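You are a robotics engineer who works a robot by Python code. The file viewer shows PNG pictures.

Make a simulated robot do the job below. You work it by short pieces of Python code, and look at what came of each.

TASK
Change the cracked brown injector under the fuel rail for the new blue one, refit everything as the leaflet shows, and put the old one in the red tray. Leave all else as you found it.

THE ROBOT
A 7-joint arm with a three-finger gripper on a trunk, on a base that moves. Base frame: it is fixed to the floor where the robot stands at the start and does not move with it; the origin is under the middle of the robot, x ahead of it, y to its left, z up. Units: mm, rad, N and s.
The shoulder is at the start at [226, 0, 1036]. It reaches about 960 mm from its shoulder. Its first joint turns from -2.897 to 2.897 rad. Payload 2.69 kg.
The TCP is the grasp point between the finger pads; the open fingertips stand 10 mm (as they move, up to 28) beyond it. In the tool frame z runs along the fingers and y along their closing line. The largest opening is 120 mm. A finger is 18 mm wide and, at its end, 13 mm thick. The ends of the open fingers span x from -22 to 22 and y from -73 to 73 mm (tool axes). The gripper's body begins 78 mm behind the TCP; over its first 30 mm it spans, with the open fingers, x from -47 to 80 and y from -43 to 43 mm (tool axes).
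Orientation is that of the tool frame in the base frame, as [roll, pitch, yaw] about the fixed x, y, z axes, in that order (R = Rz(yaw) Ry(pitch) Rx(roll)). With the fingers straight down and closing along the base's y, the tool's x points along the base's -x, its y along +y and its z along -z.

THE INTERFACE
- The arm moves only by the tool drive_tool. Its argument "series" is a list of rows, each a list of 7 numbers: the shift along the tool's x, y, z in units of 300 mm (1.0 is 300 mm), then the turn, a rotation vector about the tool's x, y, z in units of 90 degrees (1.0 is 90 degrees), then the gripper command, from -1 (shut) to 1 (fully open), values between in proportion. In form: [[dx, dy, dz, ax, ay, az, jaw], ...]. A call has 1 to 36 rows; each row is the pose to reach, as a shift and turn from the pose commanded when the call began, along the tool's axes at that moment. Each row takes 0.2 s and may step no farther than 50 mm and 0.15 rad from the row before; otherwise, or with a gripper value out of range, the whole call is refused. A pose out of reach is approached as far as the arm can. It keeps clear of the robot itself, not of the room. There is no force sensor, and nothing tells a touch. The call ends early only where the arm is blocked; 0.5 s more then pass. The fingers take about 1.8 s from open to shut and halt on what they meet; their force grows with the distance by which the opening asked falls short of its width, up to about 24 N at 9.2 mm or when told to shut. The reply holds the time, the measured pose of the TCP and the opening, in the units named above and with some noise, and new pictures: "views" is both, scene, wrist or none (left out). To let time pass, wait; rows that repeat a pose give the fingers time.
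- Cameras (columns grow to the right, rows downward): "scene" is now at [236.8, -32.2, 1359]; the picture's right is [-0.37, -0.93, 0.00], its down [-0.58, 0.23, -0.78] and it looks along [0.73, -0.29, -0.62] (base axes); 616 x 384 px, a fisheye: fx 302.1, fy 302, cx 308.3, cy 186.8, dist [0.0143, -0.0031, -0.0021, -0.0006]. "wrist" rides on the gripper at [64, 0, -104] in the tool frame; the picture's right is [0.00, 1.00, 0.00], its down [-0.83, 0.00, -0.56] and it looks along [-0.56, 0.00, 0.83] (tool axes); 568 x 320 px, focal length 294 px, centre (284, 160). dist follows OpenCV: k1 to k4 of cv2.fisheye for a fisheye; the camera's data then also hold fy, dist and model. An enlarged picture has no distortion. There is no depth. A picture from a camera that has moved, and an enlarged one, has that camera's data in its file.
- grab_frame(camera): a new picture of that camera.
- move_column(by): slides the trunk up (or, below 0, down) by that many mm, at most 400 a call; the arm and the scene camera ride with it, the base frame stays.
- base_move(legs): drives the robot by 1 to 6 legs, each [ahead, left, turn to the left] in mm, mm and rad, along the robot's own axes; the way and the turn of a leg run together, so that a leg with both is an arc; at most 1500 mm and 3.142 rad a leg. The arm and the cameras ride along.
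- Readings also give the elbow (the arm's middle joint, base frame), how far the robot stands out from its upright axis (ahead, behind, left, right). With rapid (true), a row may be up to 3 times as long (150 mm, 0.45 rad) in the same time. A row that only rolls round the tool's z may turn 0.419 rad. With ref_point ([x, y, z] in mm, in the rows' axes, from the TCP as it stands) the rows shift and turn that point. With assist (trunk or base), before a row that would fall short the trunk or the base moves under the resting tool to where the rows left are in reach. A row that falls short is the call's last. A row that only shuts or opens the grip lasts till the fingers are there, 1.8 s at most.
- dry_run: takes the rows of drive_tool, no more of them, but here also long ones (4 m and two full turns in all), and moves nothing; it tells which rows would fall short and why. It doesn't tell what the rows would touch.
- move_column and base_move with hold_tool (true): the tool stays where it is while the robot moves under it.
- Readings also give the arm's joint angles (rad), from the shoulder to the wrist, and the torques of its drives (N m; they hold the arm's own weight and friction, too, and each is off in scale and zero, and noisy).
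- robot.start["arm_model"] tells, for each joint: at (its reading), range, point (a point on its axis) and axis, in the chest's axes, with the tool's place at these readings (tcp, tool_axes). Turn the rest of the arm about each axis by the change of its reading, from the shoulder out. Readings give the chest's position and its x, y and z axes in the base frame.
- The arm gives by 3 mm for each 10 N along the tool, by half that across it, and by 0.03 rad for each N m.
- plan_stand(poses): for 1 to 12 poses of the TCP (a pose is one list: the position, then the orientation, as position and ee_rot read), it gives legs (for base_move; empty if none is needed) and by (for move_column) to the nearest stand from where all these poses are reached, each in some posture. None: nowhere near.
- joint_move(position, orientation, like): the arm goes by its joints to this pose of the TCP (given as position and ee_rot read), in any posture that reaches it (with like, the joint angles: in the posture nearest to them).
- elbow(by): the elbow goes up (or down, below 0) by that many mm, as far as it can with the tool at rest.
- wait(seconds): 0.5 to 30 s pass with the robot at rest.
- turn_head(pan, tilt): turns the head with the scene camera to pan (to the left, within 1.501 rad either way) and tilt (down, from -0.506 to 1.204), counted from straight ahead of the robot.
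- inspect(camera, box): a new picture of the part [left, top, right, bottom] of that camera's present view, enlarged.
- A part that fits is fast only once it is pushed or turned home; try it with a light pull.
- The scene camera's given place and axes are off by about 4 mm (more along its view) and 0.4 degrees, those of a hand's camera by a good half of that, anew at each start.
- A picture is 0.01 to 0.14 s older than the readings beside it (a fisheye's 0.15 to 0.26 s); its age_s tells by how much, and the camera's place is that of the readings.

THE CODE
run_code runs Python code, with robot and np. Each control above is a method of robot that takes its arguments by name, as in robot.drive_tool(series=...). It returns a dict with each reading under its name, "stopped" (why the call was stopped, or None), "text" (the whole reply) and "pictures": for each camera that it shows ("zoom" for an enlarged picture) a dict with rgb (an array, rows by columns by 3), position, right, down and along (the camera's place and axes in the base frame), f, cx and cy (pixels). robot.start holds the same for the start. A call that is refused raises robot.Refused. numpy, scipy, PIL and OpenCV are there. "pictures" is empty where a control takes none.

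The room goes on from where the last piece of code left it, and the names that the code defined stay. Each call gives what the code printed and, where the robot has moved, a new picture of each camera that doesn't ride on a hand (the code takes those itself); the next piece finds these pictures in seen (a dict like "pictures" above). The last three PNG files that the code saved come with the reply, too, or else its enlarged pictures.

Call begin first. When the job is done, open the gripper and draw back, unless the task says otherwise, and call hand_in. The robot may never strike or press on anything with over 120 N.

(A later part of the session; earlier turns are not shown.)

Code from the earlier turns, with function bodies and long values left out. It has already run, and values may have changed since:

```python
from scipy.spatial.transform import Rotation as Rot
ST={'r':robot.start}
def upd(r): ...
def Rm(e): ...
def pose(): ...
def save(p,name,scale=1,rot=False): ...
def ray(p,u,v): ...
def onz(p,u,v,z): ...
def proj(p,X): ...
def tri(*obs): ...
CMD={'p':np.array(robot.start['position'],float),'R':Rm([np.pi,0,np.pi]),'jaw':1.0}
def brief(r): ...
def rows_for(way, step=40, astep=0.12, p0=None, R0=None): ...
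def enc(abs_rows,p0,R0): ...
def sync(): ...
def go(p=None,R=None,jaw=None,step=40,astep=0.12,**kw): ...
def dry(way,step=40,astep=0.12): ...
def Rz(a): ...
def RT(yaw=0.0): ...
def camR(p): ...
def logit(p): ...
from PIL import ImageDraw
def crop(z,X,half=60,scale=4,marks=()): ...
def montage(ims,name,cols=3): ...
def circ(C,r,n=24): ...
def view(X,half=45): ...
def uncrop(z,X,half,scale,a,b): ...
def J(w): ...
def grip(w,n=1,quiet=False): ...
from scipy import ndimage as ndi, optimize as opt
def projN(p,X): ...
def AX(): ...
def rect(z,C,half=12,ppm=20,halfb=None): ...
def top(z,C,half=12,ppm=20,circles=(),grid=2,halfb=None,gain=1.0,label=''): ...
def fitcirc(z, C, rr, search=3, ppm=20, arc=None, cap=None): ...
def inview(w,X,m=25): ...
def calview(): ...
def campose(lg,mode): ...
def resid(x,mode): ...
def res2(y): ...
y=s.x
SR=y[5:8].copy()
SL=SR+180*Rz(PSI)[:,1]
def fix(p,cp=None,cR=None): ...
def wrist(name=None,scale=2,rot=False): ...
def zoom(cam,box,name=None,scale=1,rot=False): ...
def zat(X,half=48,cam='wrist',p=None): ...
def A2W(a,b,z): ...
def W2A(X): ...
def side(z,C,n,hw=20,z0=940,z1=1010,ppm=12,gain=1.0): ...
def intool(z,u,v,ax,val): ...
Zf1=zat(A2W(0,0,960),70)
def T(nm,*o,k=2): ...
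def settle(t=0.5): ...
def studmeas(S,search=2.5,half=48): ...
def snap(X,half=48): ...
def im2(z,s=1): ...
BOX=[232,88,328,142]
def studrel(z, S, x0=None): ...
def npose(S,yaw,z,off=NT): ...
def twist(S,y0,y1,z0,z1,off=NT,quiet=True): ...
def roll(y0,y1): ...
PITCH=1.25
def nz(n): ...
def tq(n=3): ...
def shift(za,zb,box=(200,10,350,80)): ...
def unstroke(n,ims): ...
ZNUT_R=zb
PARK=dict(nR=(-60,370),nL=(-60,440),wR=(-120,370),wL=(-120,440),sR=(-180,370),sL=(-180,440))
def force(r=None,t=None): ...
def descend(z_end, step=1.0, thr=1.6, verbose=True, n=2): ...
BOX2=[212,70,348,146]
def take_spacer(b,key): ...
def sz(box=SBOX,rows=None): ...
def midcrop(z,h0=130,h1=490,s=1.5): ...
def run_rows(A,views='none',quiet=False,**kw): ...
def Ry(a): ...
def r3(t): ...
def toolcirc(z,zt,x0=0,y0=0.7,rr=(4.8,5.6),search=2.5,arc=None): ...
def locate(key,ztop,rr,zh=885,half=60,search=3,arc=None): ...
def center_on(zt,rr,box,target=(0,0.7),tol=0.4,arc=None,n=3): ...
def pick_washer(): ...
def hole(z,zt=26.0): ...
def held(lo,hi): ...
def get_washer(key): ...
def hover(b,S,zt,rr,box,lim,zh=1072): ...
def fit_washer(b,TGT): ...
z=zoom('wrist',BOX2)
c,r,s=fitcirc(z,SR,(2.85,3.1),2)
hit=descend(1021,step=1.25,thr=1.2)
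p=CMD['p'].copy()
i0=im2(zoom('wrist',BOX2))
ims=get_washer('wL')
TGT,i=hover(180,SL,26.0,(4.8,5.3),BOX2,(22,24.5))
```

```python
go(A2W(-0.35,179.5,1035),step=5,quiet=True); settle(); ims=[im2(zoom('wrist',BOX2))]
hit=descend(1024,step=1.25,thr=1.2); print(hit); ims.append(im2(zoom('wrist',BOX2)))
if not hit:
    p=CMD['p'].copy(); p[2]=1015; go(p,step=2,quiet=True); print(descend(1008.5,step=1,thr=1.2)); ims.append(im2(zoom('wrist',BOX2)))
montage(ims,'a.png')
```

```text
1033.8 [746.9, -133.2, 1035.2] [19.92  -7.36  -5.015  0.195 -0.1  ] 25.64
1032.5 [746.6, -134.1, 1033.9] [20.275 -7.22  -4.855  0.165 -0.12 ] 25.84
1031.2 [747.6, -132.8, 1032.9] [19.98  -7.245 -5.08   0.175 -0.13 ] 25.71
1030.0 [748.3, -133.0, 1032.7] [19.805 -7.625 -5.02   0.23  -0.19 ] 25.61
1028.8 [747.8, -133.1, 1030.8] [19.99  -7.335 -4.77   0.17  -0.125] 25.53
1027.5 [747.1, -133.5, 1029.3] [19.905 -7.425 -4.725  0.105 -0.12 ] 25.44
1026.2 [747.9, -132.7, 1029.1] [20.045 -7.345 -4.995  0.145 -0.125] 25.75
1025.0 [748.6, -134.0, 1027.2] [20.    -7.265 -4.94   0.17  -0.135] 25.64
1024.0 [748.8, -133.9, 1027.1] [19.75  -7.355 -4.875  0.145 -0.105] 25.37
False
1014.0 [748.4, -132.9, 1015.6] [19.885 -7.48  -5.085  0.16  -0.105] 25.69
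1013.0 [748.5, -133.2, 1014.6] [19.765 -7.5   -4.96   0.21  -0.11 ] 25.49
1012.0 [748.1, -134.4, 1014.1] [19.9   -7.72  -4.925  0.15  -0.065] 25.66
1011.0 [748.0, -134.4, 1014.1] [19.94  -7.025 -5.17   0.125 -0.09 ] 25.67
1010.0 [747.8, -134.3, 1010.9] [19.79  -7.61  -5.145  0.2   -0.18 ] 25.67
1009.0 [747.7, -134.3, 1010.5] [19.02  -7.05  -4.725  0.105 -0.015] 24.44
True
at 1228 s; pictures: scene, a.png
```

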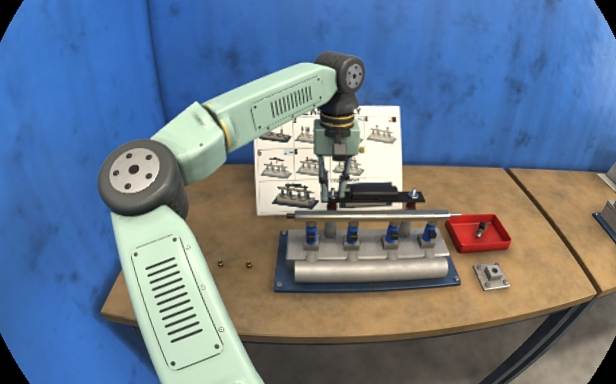

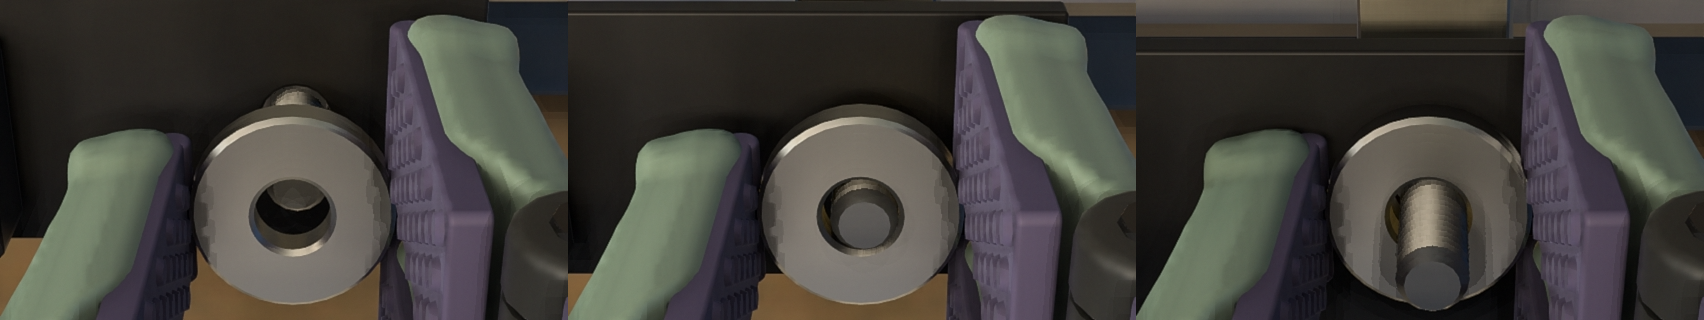

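```python
p=CMD['p']+0.4*AX()[1]; p[2]=1010.8; go(p,quiet=True); grip(30,quiet=True); settle(); i0=im2(zoom('wrist',BOX2))
p[2]=1060; go(p,step=10,quiet=True); grip(26,quiet=True)
def get_nut(key):
    go(A2W(*PARK[key],1060),RT(0),quiet=True); go(A2W(*PARK[key],880),step=25,quiet=True); go(A2W(PARK[key][0],PARK[key][1],847.4),step=5,quiet=True)
    z=center_on(20.5,(4.2,4.7),BOX,target=(-0.1,0.8)); return z
z=get_nut('nR'); print(toolcirc(ZNUT_R,19.6,rr=(4.2,4.7)))
montage([i0,im2(z),top(z,CMD['p']-[0,0,20.5],10,16)],'a.png')
```

```text
in tool [ 0.05  0.85 20.5 ] 4.35 4.45
(array([-0.75,  0.85, 19.6 ]), np.float64(4.3999999999999995), np.float64(2.538732311271692))
at 1237 s; pictures: scene, a.png
```

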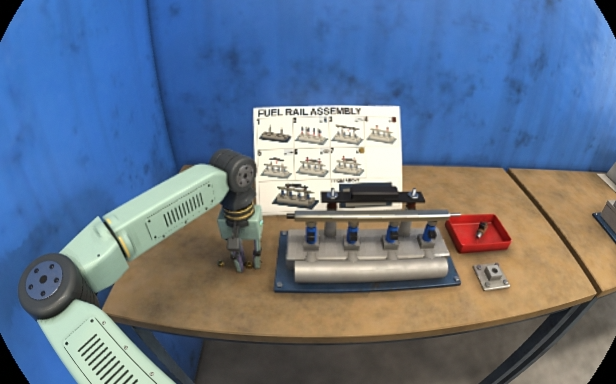

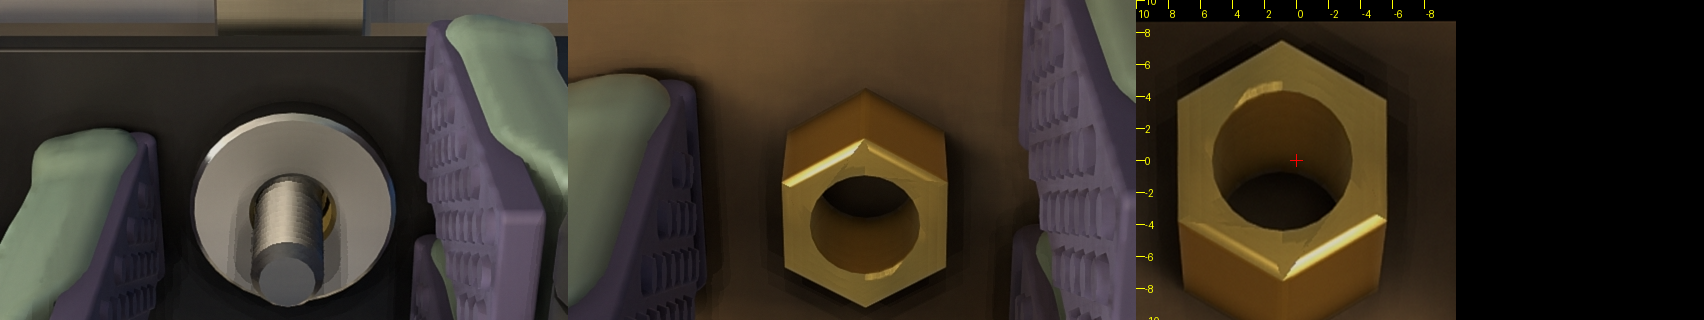

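```python
def lift_nut():
    grip(8,quiet=True); grip(0); settle(); za=zoom('wrist',BOX); print(toolcirc(za,20.5,rr=(4.2,4.7)))
    p=CMD['p'].copy(); go(p+[0,0,6],step=2,quiet=True); go(p+[0,0,25],step=5,quiet=True); settle(); held(11,13); return [im2(za)]
ims=lift_nut(); TGT,i=hover(0,SR,20.5,(4.2,4.7),BOX,(11,13),zh=1060); montage(ims+i,'a.png')
```

```text
t 1238.8 pos [716.6, 63.3, 849.7] rot [-3.141, 0.001, 2.993] w 12.1 stop None
   q [-1.045, 1.714, 1.548, 1.817, 1.424, 1.557, 2.517] tq [0.06, 18.96, -8.59, -2.05, 0.18, -0.12, -0.01] elb [436.0, 291.1, 1083.5] chest [125.3, -0.6, 1032.9]
(array([-0.2,  0.8, 20.5]), np.float64(4.374999999999999), np.float64(3.7515642122101287))
in tool [-0.15  0.8  20.5 ] 4.35 2.831409648980719
stud [  -0.025   -0.075 1001.627] 2.95 2.801245437182747
target [  -0.175   -0.875 1001.627]
at 1253 s; pictures: scene, a.png
```

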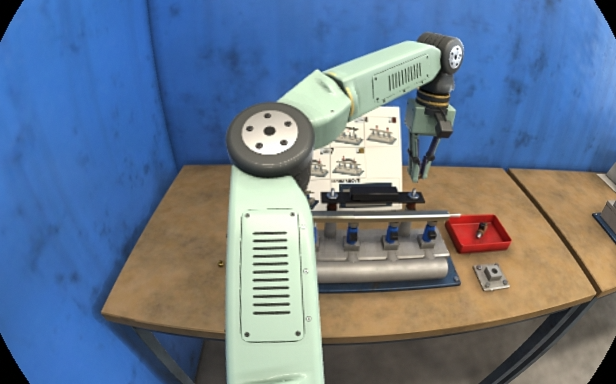

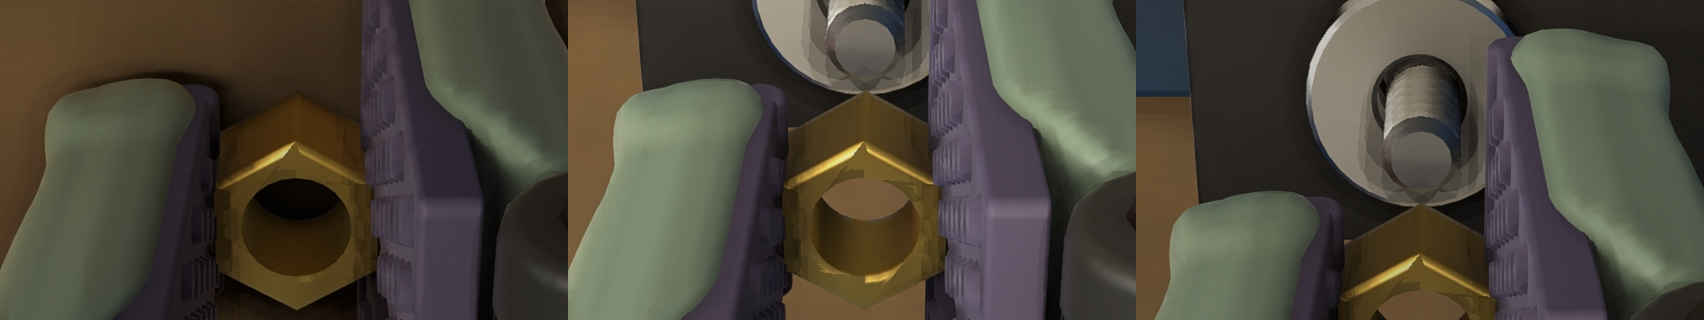

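```python
go(A2W(0.05,-0.6,1034.5),step=4,quiet=True); settle(); ims=[im2(zoom('wrist',BOX))]
hit=descend(1018,step=1,thr=1.2); print(hit); z=zoom('wrist',BOX); ims.append(im2(z))
montage(ims,'a.png')
```

```text
1033.5 [721.5, -311.4, 1035.8] [22.01  -6.835 -5.03   0.175 -0.095] 27.58
1032.5 [722.3, -310.4, 1035.0] [21.785 -6.845 -5.34   0.14  -0.125] 27.58
1031.5 [720.9, -311.4, 1033.1] [22.12  -6.845 -4.955  0.17  -0.115] 27.64
1030.5 [722.6, -310.7, 1032.3] [21.965 -6.8   -4.945  0.185 -0.165] 27.47
1029.5 [721.0, -310.3, 1031.2] [22.05  -7.16  -4.97   0.135 -0.11 ] 27.68
1028.5 [722.5, -310.6, 1030.3] [22.14  -6.835 -5.025  0.135 -0.085] 27.71
1027.5 [722.4, -310.6, 1030.5] [22.025 -7.07  -4.995  0.16  -0.11 ] 27.64
1026.5 [721.8, -311.2, 1029.2] [22.305 -6.9   -5.165  0.19  -0.125] 27.99
1025.5 [721.8, -311.2, 1029.2] [22.045 -7.06  -5.275  0.185 -0.14 ] 27.86
1024.5 [721.6, -312.4, 1027.4] [22.16  -7.115 -5.055  0.115 -0.1  ] 27.83
1023.5 [721.8, -311.1, 1026.4] [22.15  -6.905 -4.95   0.165 -0.135] 27.69
1022.5 [721.5, -311.5, 1025.2] [22.31  -6.955 -5.11   0.145 -0.165] 27.97
1021.5 [720.4, -312.2, 1023.9] [22.14  -6.77  -5.005  0.14  -0.085] 27.67
1020.5 [721.7, -310.8, 1022.2] [22.06  -7.27  -4.735 -0.18   0.12 ] 27.56
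1019.5 [721.7, -310.8, 1022.2] [20.78  -6.36  -4.455 -0.06   0.005] 25.81
True
at 1277 s; pictures: scene, a.png
```

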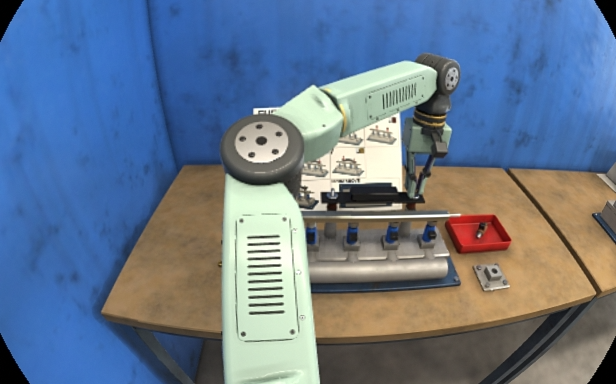

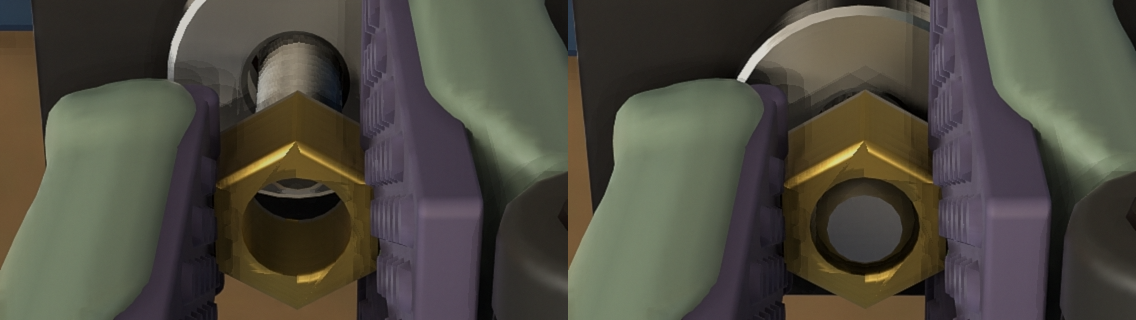

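```python
def protr(z,S):
    # stud top above nut top, from the parallax along their common axis
    c,r,s=fitcirc(z,S,(2.85,3.15),2.5); u,v=projN(z,c)[0]
    return intool(z,u,v,0,-0.2),round(s,2)
Z0=1020.7
N2={'R':dict(S=SR,ang=0.0)}
def nzz(n): return Z0-PITCH*n['ang']/360
n=N2['R']
go(*npose(SR,0,Z0-0.6),quiet=True); n['ang']=25; twist(SR,0,-25,Z0-0.6,nzz(n)-0.6); settle()
def onstroke(n,y0=275,y1=-25,ims=None,press=0.6,prev=-25):
    S=n['S']
    go(*npose(S,prev,nzz(n)),quiet=True); grip(24,quiet=True); roll(prev,y0); go(*npose(S,y0,nzz(n)),quiet=True); settle()
    grip(0,quiet=True); settle(); held(11,13.2); za=zoom('wrist',BOX)
    z0=nzz(n); n['ang']+=y0-y1
    if y0!=y1: twist(S,y0,y1,z0-press,nzz(n)-press)
    t=tq(2); zb=zoom('wrist',BOX)
    print('ang',n['ang'],'w',ST['r']['grip_width'],'tq',t,protr(za,S),protr(zb,S))
    if ims is not None: ims+=[im2(za),im2(zb)]
ims=[]; onstroke(n,ims=ims)
za=zoom('wrist',BOX); a=tq(2); go(*npose(SR,-25,nzz(n)+2.2),quiet=True); b=tq(2); zb=zoom('wrist',BOX); print('pull',b-a,shift(za,zb),protr(zb,SR)); ims.append(im2(zb))
go(*npose(SR,-25,nzz(n)),quiet=True)
montage(ims,'a.png')
```

```text
ang 325 w 12.0 tq [ 0.595 21.575 -6.345 -0.795 -0.87   0.325 -0.06 ] (array([-0.2  ,  0.859, 20.489]), np.float64(5.51)) (array([-0.2  ,  0.914, 19.224]), np.float64(3.52))
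pull [-0.635  3.395 -1.535 -1.01   0.225  0.015  0.01 ] 0 (array([-0.2  ,  0.908, 19.289]), np.float64(2.85))
at 1298 s; pictures: scene, a.png
```

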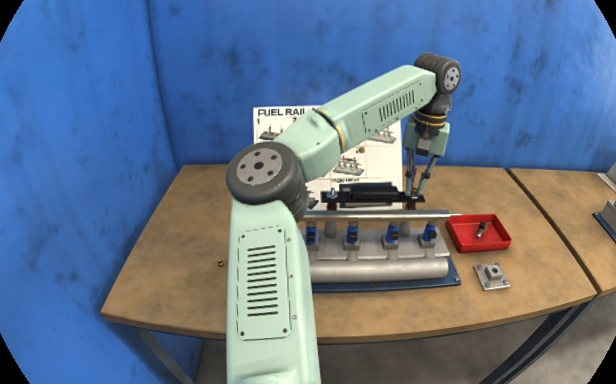

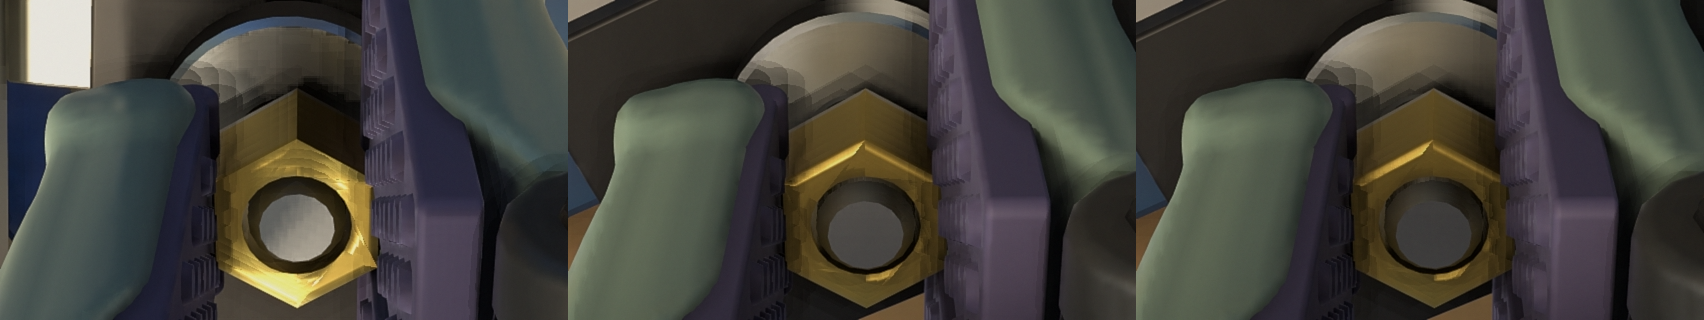

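```python
ims=[]
for i in range(2): onstroke(n,ims=ims,press=0.3)
montage(ims,'a.png',2)
```

```text
ang 625 w 12.2 tq [ 0.125 22.32  -7.395 -1.35  -0.56   0.22  -0.05 ] (array([-0.2  ,  0.899, 19.135]), np.float64(4.76)) (array([-0.2  ,  0.912, 18.146]), np.float64(2.46))
ang 925 w 11.8 tq [ 0.425 22.245 -7.22  -1.445 -0.525  0.45  -0.03 ] (array([-0.2  ,  0.861, 17.752]), np.float64(4.2)) (array([-0.2  ,  0.886, 16.644]), np.float64(3.01))
at 1330 s; pictures: scene, a.png
```

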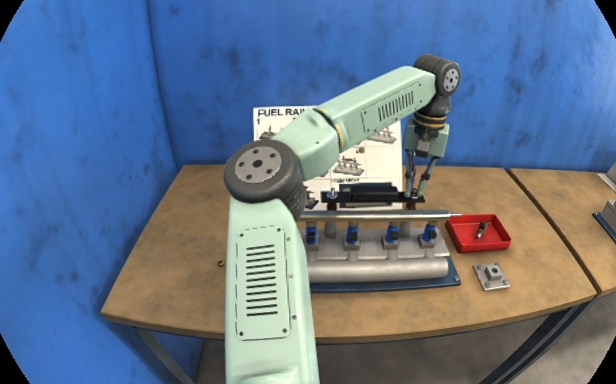

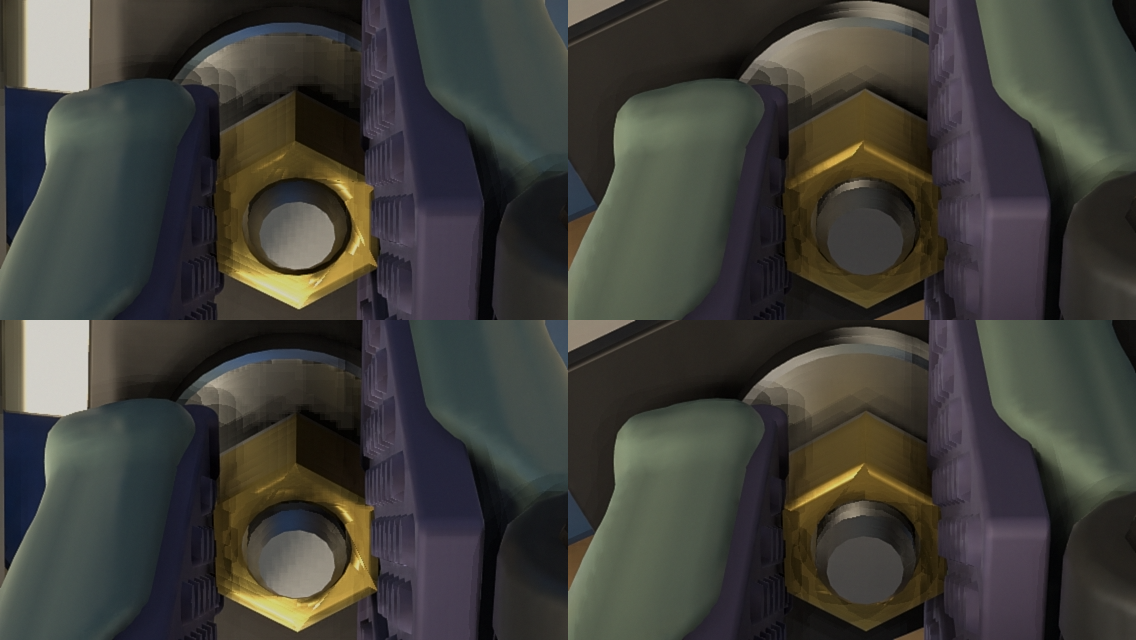

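```python
ims=[]
onstroke(n,ims=ims,press=0.3)
onstroke(n,y0=275,y1=275,ims=None)
def creep(n,y,dy,ims,press=0.3):
    S=n['S']; z0=max(nzz(n),1015.8); n['ang']+=dy
    twist(S,y,y-dy,z0-press,max(nzz(n),1015.8)-press); t=tq(3); z=zoom('wrist',BOX); 
    im=im2(z).crop((170,40,420,320)); ImageDraw.Draw(im).text((5,5),str(n['ang']),fill=(255,255,255)); ims.append(im)
    print(n['ang'],'w',ST['r']['grip_width'],'q7 tq',round(t[6],3),'yaw lag',round(np.degrees(Rot.from_matrix(pose()[1]@CMD['R'].T).as_rotvec()[2]),2),protr(z,S)[0])
    return y-dy,t[6]
y=275; im3=[]
for i in range(12):
    y,t7=creep(n,y,20,im3)
    if abs(t7)>0.15 or ST['r']['grip_width']>12.7: break
montage(ims,'a.png',2); montage(im3,'b.png',6)
```

```text
Traceback (most recent call last):
  File "code100", line 3, in <module>
    onstroke(n,ims=ims,press=0.3)
    ~~~~~~~~^^^^^^^^^^^^^^^^^^^^^
  File "code98", line 14, in onstroke
    grip(0,quiet=True); settle(); held(11,13.2); za=zoom('wrist',BOX)
                                  ~~~~^^^^^^^^^
  File "code87", line 6, in held
    if not lo<w<hi: raise RuntimeError(f'grip width {w}')
                    ^^^^^^^^^^^^^^^^^^^^^^^^^^^^^^^^^^^^^
RuntimeError: grip width 13.2
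at 1337 s; pictures: scene
```

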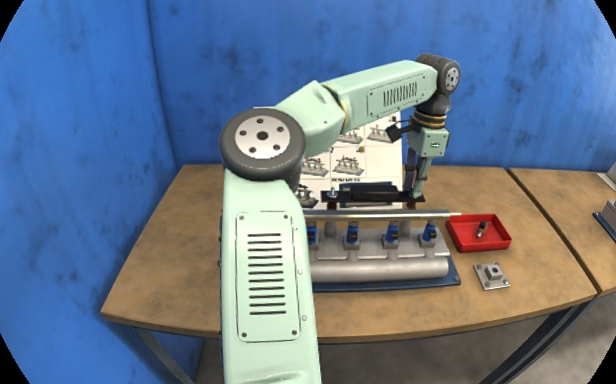

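```python
brief(ST['r']); z=zoom('wrist',BOX); save(z,'a.png',2); print(protr(z,SR),n)
```

```text
t 1337.2 pos [721.7, -309.9, 1019.2] rot [3.138, 0.001, 1.509] w 13.2 stop None
   q [-0.113, 2.035, 1.581, 1.244, 1.127, 1.705, -2.669] tq [0.41, 21.63, -7.34, -4.46, -0.6, 0.37, 0.0] elb [553.4, 1.3, 1190.5] chest [126.1, 0.2, 1031.7]
(array([-0.2  ,  0.664, 17.551]), np.float64(4.17)) {'S': array([ 721.   , -310.354, 1001.627]), 'ang': 925}
at 1337 s; pictures: a.png
```

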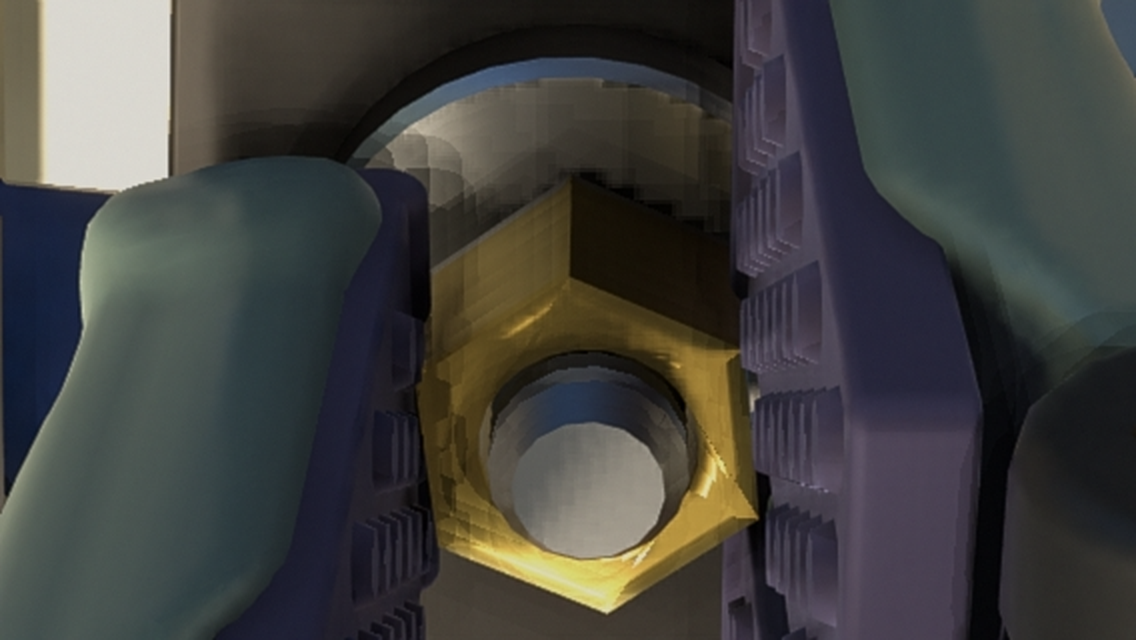

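```python
grip(24,quiet=True); go(*npose(SR,281,nzz(n)),quiet=True); settle(); i0=im2(zoom('wrist',BOX)); grip(0); settle()
def creep(n,y,dy,ims,press=0.3):
    S=n['S']; z0=max(nzz(n),1015.8); n['ang']+=dy
    twist(S,y,y-dy,z0-press,max(nzz(n),1015.8)-press); t=tq(3); z=zoom('wrist',BOX); 
    im=im2(z).crop((170,40,420,320)); ImageDraw.Draw(im).text((5,5),str(n['ang']),fill=(255,255,255)); ims.append(im)
    print(n['ang'],'w',ST['r']['grip_width'],'q7 tq',round(t[6],3),'yaw lag',round(np.degrees(Rot.from_matrix(pose()[1]@CMD['R'].T).as_rotvec()[2]),2),protr(z,S)[0])
    return y-dy,t[6]
y=281; im3=[]
for i in range(10):
    y,t7=creep(n,y,30,im3)
    if abs(t7)>0.15 or ST['r']['grip_width']>12.7: break
i0.save('a.png'); montage(im3,'b.png',5); print(y)
```

```text
t 1339.6 pos [721.9, -311.5, 1018.2] rot [3.137, 0.001, 1.614] w 12.3 stop None
   q [-0.115, 2.044, 1.592, 1.25, 1.117, 1.695, -2.772] tq [0.24, 21.71, -6.84, -4.89, -0.44, 0.28, -0.03] elb [548.5, 2.6, 1197.6] chest [126.1, 0.2, 1031.6]
955 w 12.3 q7 tq -0.06 yaw lag 0.23 [-0.2    0.931 16.905]
985 w 12.3 q7 tq -0.007 yaw lag 0.15 [-0.2    0.943 16.819]
1015 w 12.3 q7 tq -0.023 yaw lag -0.04 [-0.2    0.933 16.542]
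1045 w 12.3 q7 tq -0.037 yaw lag 0.05 [-0.2    0.892 16.513]
1075 w 12.3 q7 tq -0.06 yaw lag 0.14 [-0.2    0.891 16.462]
1105 w 12.3 q7 tq -0.037 yaw lag 0.0 [-0.2    0.892 16.338]
1135 w 11.6 q7 tq -0.07 yaw lag -0.08 [-0.2    0.885 16.091]
1165 w 11.6 q7 tq -0.047 yaw lag -0.16 [-0.2    0.852 15.838]
1195 w 11.6 q7 tq -0.07 yaw lag -0.24 [-0.2    0.89  15.734]
1225 w 11.5 q7 tq -0.017 yaw lag -0.16 [-0.2    0.943 15.612]
-19
at 1366 s; pictures: scene, a.png, b.png
```

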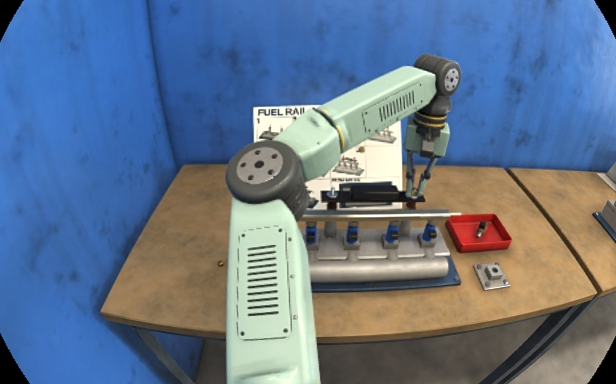

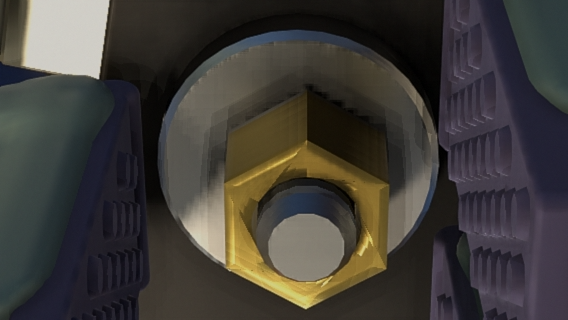

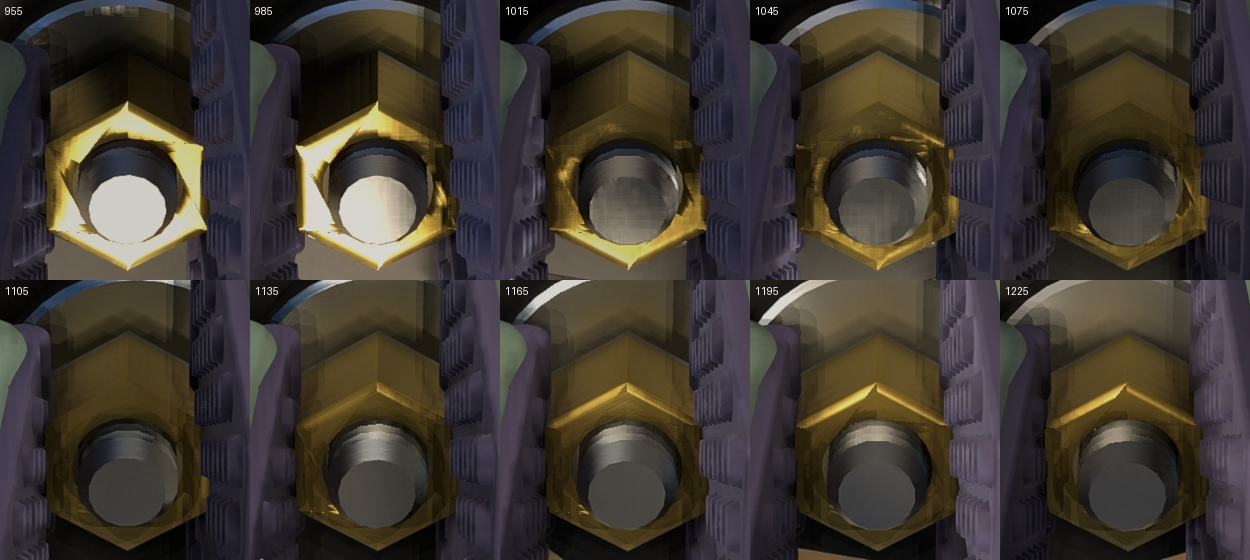

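```python
def nutyaw(z,zt=20.3):
    # turn of the hexagon against the pads, from its straight edges (degrees, + is anticlockwise from above)
    C=z['cp']+z['cR']@np.array([-0.2,0.85,zt]); g=rect(z,C,9,24).astype(np.float32); g=ndi.gaussian_filter(g,(1.5,1.5,0))
    gy,gx=np.gradient(g,axis=(0,1)); m=np.sqrt((gy**2+gx**2).sum(2)); k=np.argmax(gy**2+gx**2,2)
    Gy=np.take_along_axis(gy,k[...,None],2)[...,0];Gx=np.take_along_axis(gx,k[...,None],2)[...,0]
    ii,jj=np.mgrid[0:g.shape[0],0:g.shape[1]]; r=np.hypot(ii-g.shape[0]/2,jj-g.shape[1]/2)/24
    th=np.arctan2(-Gy,Gx); w=m*((r>5.6)&(r<7.8))
    a=np.degrees(np.angle((w*np.exp(6j*th)).sum())/6)
    ty=np.degrees(Rot.from_matrix(z['cR']@RT(0).T).as_rotvec()[2])
    return (a-ty+30)%60-30
def regrip(n,prev,y0):
    S=n['S']; zz=max(nzz(n),1015.8)
    go(*npose(S,prev,zz),quiet=True); grip(24,quiet=True); roll(prev,y0); go(*npose(S,y0,zz),quiet=True); settle()
    z=zoom('wrist',BOX); d=nutyaw(z); print('askew',round(d,1))
    if 2<abs(d)<12: y0+=d; go(*npose(S,y0,zz),quiet=True); settle()
    grip(0,quiet=True); settle(); print('w',ST['r']['grip_width']); return y0,im2(z)
y,i0=regrip(n,y,281); im3=[]
for i in range(19):
    y,t7=creep(n,y,15,im3)
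    if abs(t7)>0.15 or ST['r']['grip_width']>12.7: break
i0.save('a.png'); montage(im3,'b.png',6); print(y)
```

```text
askew 1.9
w 11.9
1240 w 11.9 q7 tq -0.097 yaw lag 0.13 [-0.2    0.911 15.798]
1255 w 11.9 q7 tq -0.027 yaw lag 0.18 [-0.2    0.907 15.835]
1270 w 11.9 q7 tq -0.043 yaw lag -0.29 [-0.2    0.93  15.804]
1285 w 11.9 q7 tq -0.06 yaw lag -0.08 [-0.2    0.924 15.796]
1300 w 11.9 q7 tq -0.107 yaw lag 0.08 [-0.2    0.949 15.633]
1315 w 11.5 q7 tq -0.07 yaw lag 0.3 [-0.2    0.896 15.647]
1330 w 11.5 q7 tq -0.093 yaw lag 0.18 [-0.2    0.909 15.53 ]
1345 w 11.5 q7 tq -0.013 yaw lag 0.28 [-0.2    0.913 15.624]
1360 w 11.5 q7 tq -0.033 yaw lag 0.15 [-0.2    0.901 15.566]
1375 w 11.5 q7 tq -0.033 yaw lag 0.14 [-0.2    0.902 15.577]
1390 w 11.5 q7 tq 0.007 yaw lag -0.1 [-0.2    0.857 15.4  ]
1405 w 11.5 q7 tq -0.017 yaw lag -0.28 [-0.2    0.846 15.348]
1420 w 11.5 q7 tq -0.017 yaw lag -0.01 [-0.2    0.857 15.285]
1435 w 11.5 q7 tq -0.053 yaw lag 0.04 [-0.2    0.876 15.167]
1450 w 11.5 q7 tq -0.0 yaw lag -0.03 [-0.2    0.904 15.046]
1465 w 12.1 q7 tq -0.033 yaw lag 0.01 [-0.2    0.945 14.887]
1480 w 12.1 q7 tq 0.033 yaw lag 0.17 [-0.2    0.932 14.843]
1495 w 12.1 q7 tq 0.037 yaw lag -0.12 [-0.2    0.897 14.783]
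1510 w 12.1 q7 tq -0.03 yaw lag 0.03 [-0.2    0.937 14.636]
-4
at 1415 s; pictures: scene, a.png, b.png
```

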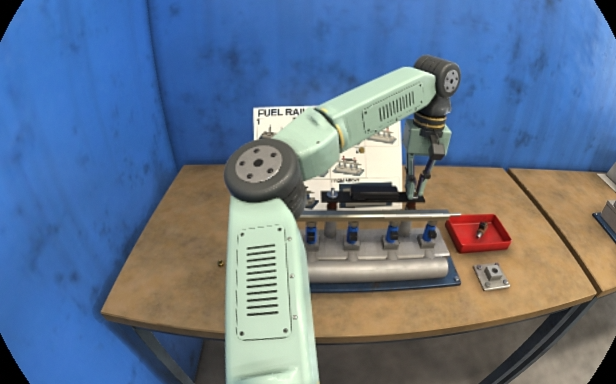

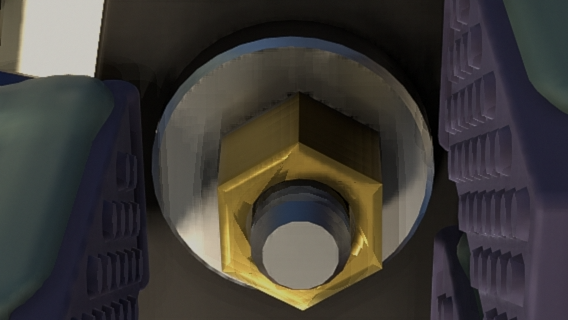

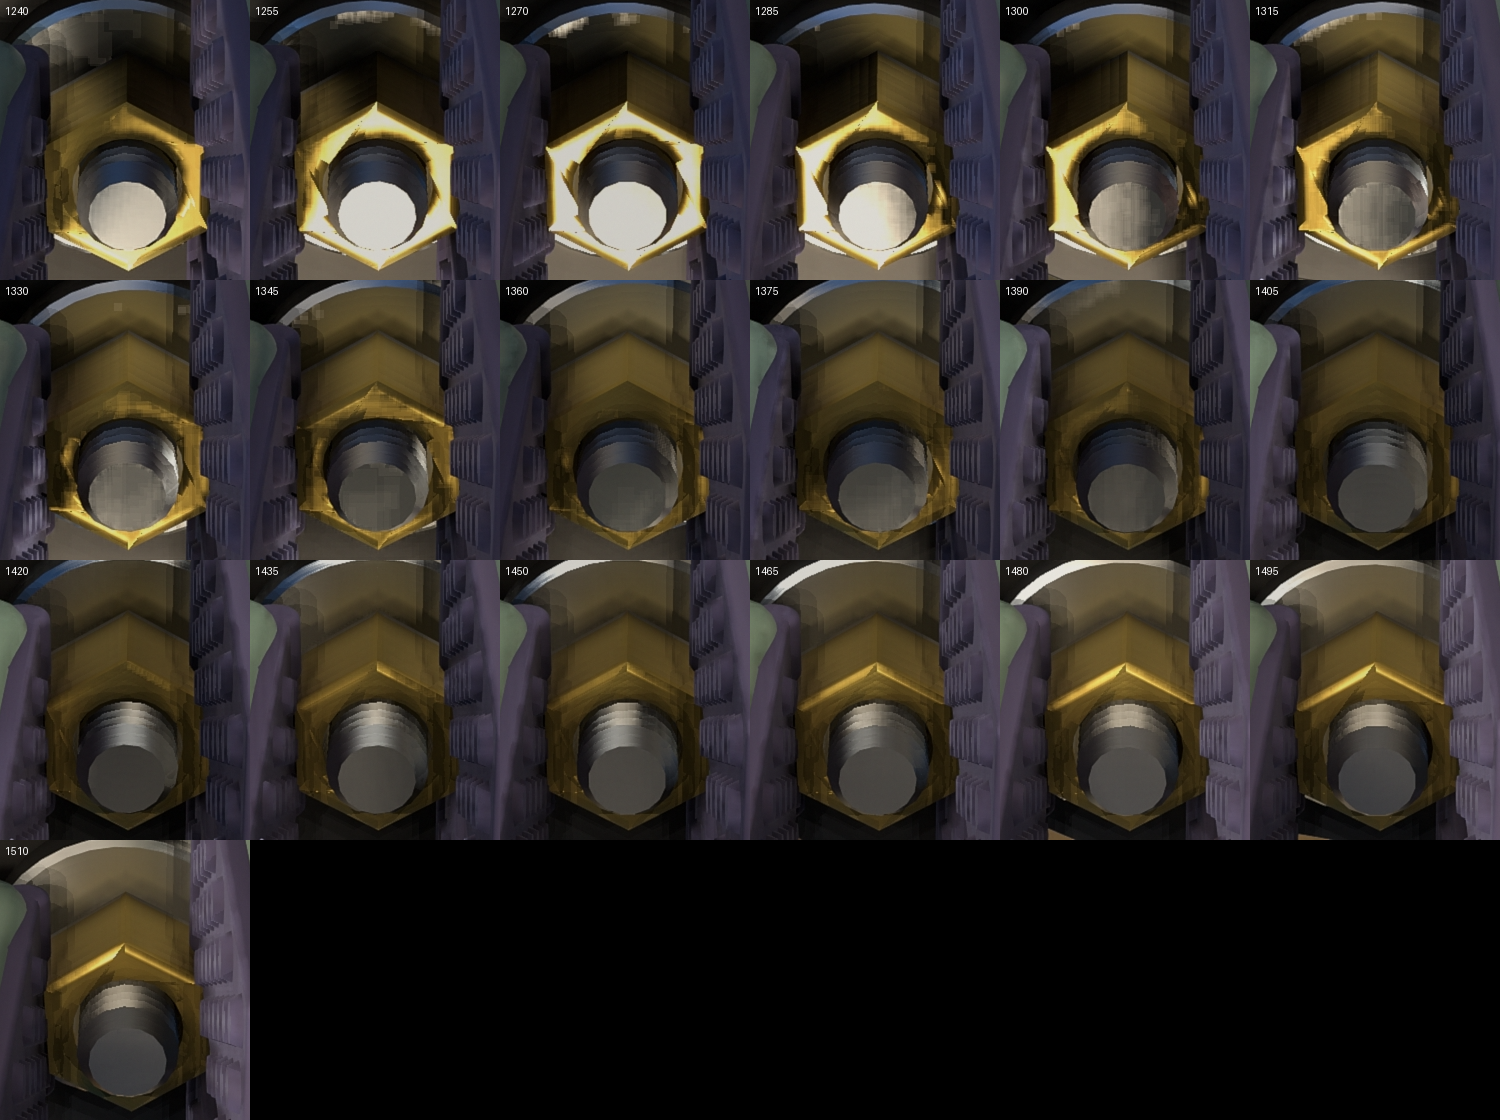

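```python
im3=[]
for i in range(6):
    y,t7=creep(n,y,5,im3); d=nutyaw(zoom('wrist',BOX)); print('   askew',round(d,1),'nut at',round(y+d,1))
    if d>12 or t7>0.3: break
montage(im3,'b.png',6); print(y)
```

```text
1515 w 12.1 q7 tq 0.07 yaw lag -0.02 [-0.2    0.95  14.624]
   askew 1.8 nut at -7.2
1520 w 12.1 q7 tq 0.03 yaw lag -0.0 [-0.2    0.971 14.579]
   askew 1.9 nut at -12.1
1525 w 12.1 q7 tq 0.087 yaw lag 0.02 [-0.2    0.996 14.546]
   askew 2.0 nut at -17.0
1530 w 12.1 q7 tq 0.053 yaw lag 0.09 [-0.2    1.003 14.51 ]
   askew 2.9 nut at -21.1
1535 w 12.1 q7 tq 0.067 yaw lag 0.16 [-0.2    1.027 14.441]
   askew 3.7 nut at -25.3
1540 w 12.1 q7 tq 0.033 yaw lag 0.12 [-0.2   1.05 14.49]
   askew 4.1 nut at -29.9
-34
at 1427 s; pictures: scene, b.png
```

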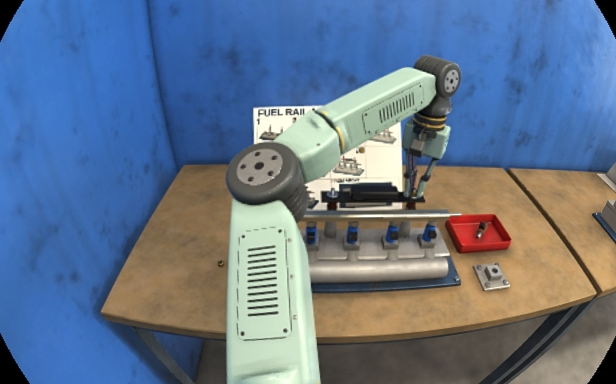

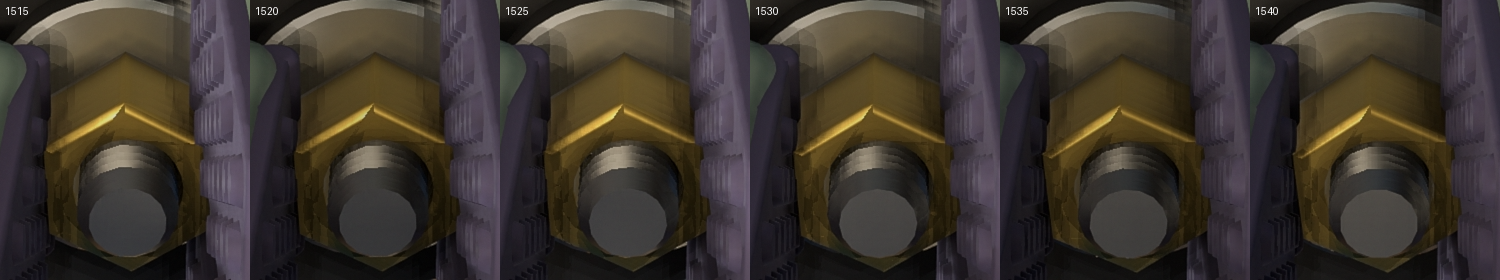

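```python
y,i0=regrip(n,y,90); im3=[]
for i in range(14):
    y,t7=creep(n,y,5,im3); d=nutyaw(zoom('wrist',BOX)); print('   askew',round(d,1),'nut at',round(y+d,1))
    if d>12 or t7>0.35: break
montage(im3,'b.png',7); print(y)
```

```text
askew 1.7
w 12.9
1545 w 12.9 q7 tq 0.057 yaw lag 0.3 [-0.2    0.31  13.196]
   askew 2.3 nut at 87.3
1550 w 13.3 q7 tq 0.05 yaw lag 0.2 [-0.2    0.336 13.164]
   askew 3.2 nut at 83.2
1555 w 12.4 q7 tq -0.017 yaw lag 0.51 [-0.2    0.863 14.389]
   askew 4.6 nut at 79.6
1560 w 12.7 q7 tq 0.053 yaw lag 0.06 [-0.2    0.97  13.994]
   askew 7.1 nut at 77.1
1565 w 12.7 q7 tq 0.047 yaw lag 0.25 [-0.2    1.055 13.44 ]
   askew 8.1 nut at 73.1
1570 w 12.7 q7 tq -0.033 yaw lag -0.02 [-0.2    1.244 14.203]
   askew 13.5 nut at 73.5
60
at 1444 s; pictures: scene, b.png
```

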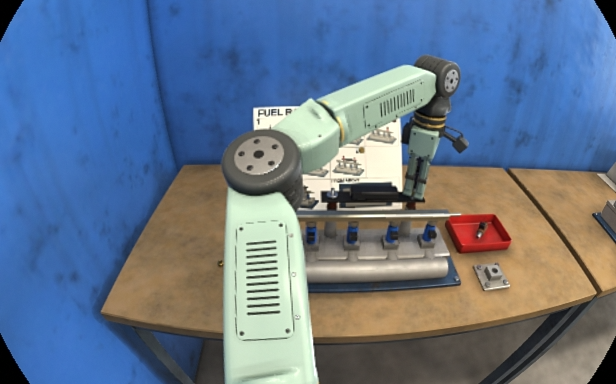

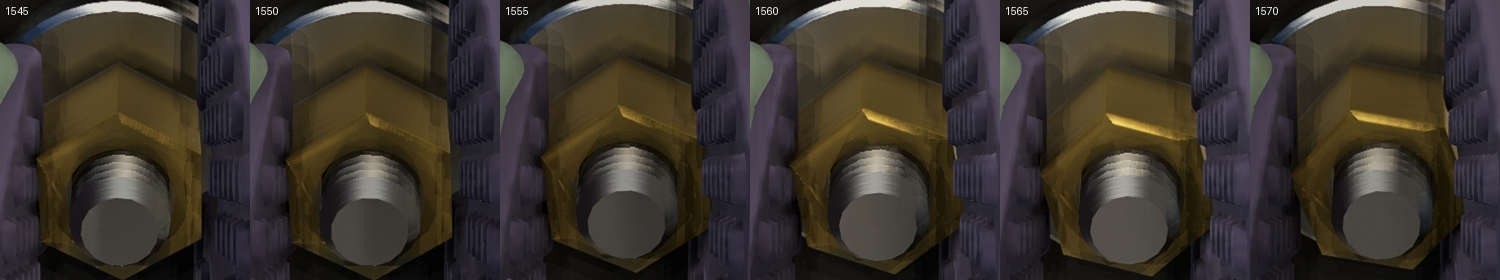

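```python
im3=[]
for i in range(8):
    y,t7=creep(n,y,6,im3); d=nutyaw(zoom('wrist',BOX)); print('   askew',round(d,1),'nut at',round((y+d)%60,1))
    if t7>0.45: break
montage(im3,'b.png',8); print(y)
```

```text
1576 w 12.7 q7 tq -0.047 yaw lag 0.02 [-0.2    1.344 14.749]
   askew 21.0 nut at 15.0
1582 w 12.7 q7 tq 0.02 yaw lag 0.23 [-0.2    1.378 15.008]
   askew -28.3 nut at 19.7
1588 w 12.7 q7 tq 0.027 yaw lag 0.1 [-0.2    1.305 15.116]
   askew -16.8 nut at 25.2
1594 w 12.7 q7 tq 0.01 yaw lag 0.09 [-0.2    1.229 14.974]
   askew -11.2 nut at 24.8
1600 w 13.1 q7 tq 0.05 yaw lag 0.42 [-0.2    1.013 14.671]
   askew -6.8 nut at 23.2
1606 w 13.1 q7 tq 0.023 yaw lag -0.12 [-0.2   0.63 13.87]
   askew -2.5 nut at 21.5
1612 w 13.1 q7 tq 0.097 yaw lag 0.04 [-0.2    0.366 12.894]
   askew 1.1 nut at 19.1
1618 w 13.6 q7 tq 0.117 yaw lag 0.08 [-0.2    0.401 11.908]
   askew 3.0 nut at 15.0
12
at 1460 s; pictures: scene, b.png
```

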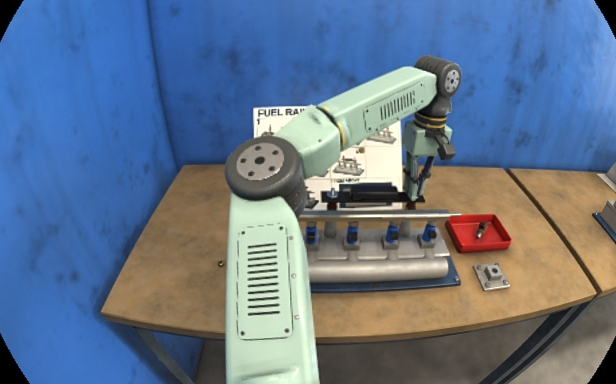

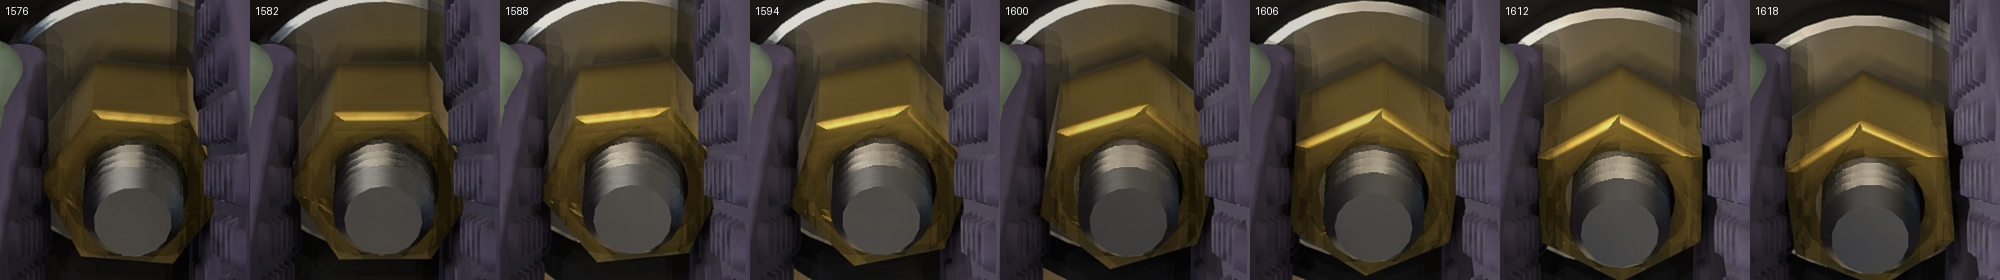

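```python
grip(24,quiet=True); go(*npose(SR,y,1016.2),quiet=True); settle(2); z=zoom('wrist',BOX); print('nut at',(y+nutyaw(z,19.8))%60); i0=im2(z)
go(A2W(0,0,1060),RT(0),step=8,quiet=True); go(A2W(-110,90,1040),quiet=True); grip(120,quiet=True); settle()
Zf3=zat(A2W(0,0,960),70); Zf4=zat(A2W(0,0,985),48)
montage([side(Zf1,SR,SR-Zf1['position'],20,962,1008,14,1.5),side(Zf4,SR,SR-Zf4['position'],20,962,1008,14,1.5),i0],'a.png')
grip(26,quiet=True); go(A2W(-110,90,1060),quiet=True)
z=get_nut('nL'); print(nutyaw(z)); save(z,'b.png')
```

```text
nut at 14.995773315429688
  in tool [-1.575  1.125 20.5  ] 4.4 4.53
  in tool [ 0.55  1.2  20.5 ] 4.4 4.78
  in tool [-0.5  0.2 20.5] 4.4 4.57
0.3596895635128021
at 1479 s; pictures: scene, a.png, b.png
```

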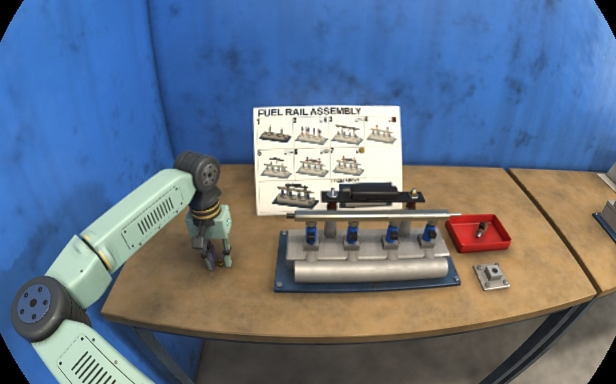

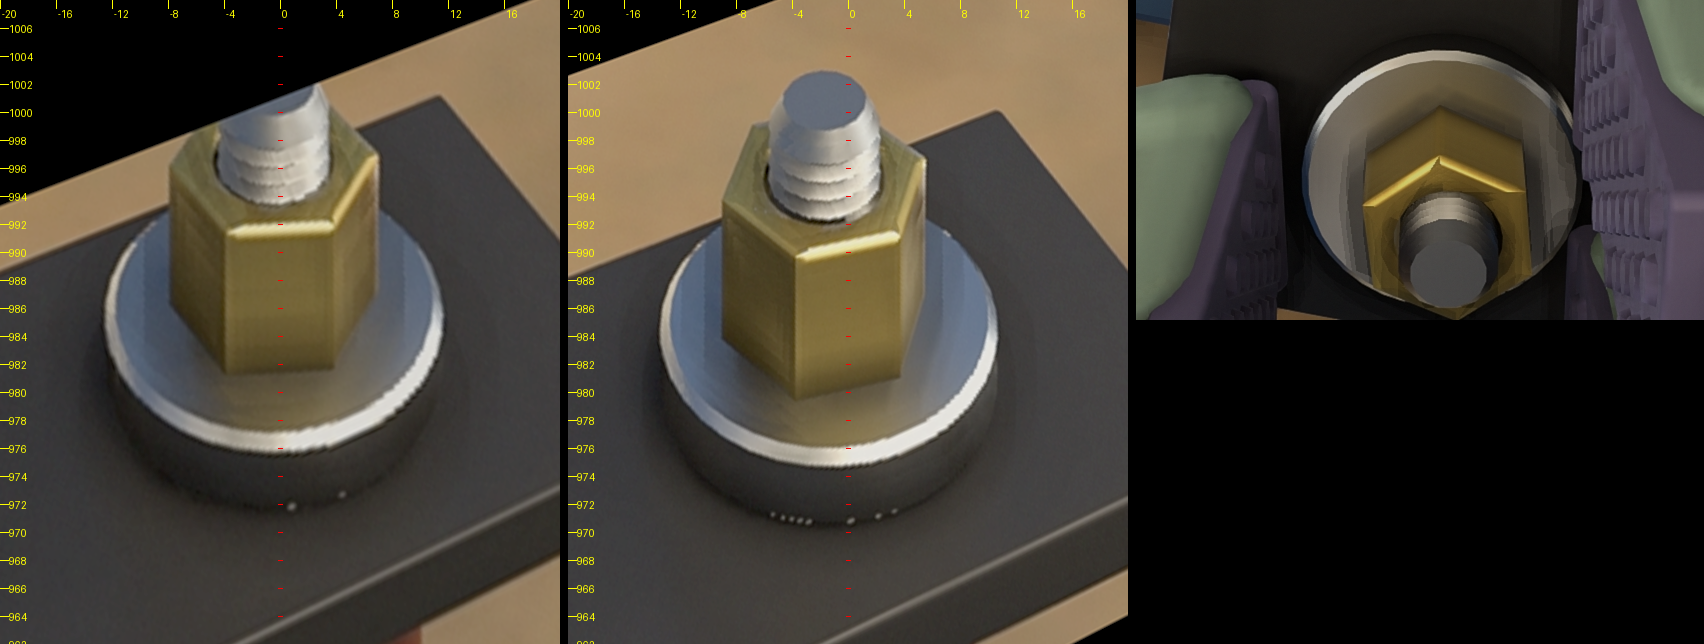

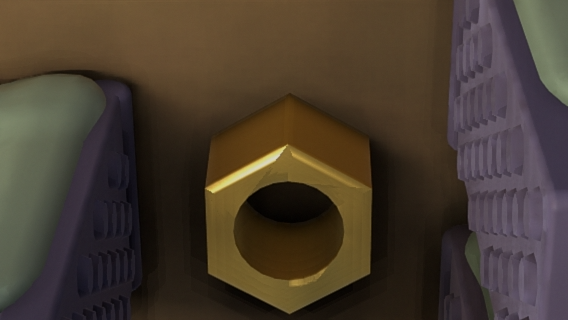

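```python
ims=lift_nut(); TGT,i=hover(180,SL,20.3,(4.2,4.7),BOX,(11,13),zh=1060); montage(ims+i,'a.png')
```

```text
t 1481.0 pos [727.6, 133.4, 848.6] rot [-3.14, 0.001, 2.992] w 12.2 stop None
   q [-1.127, 1.658, 1.513, 1.726, 1.473, 1.611, 2.69] tq [0.2, 19.35, -7.78, -1.49, 0.22, -0.1, 0.04] elb [412.3, 309.3, 1062.6] chest [125.7, 0.7, 1031.3]
(array([-0.75,  0.75, 20.5 ]), np.float64(4.3999999999999995), np.float64(3.6798946743403445))
in tool [-0.625  0.75  20.3  ] 4.3999999999999995 2.6280876215336453
stud [  -0.125  181.575 1001.627] 2.95 2.8513902926095636
target [  -0.75   180.825 1001.627]
at 1494 s; pictures: scene, a.png
```

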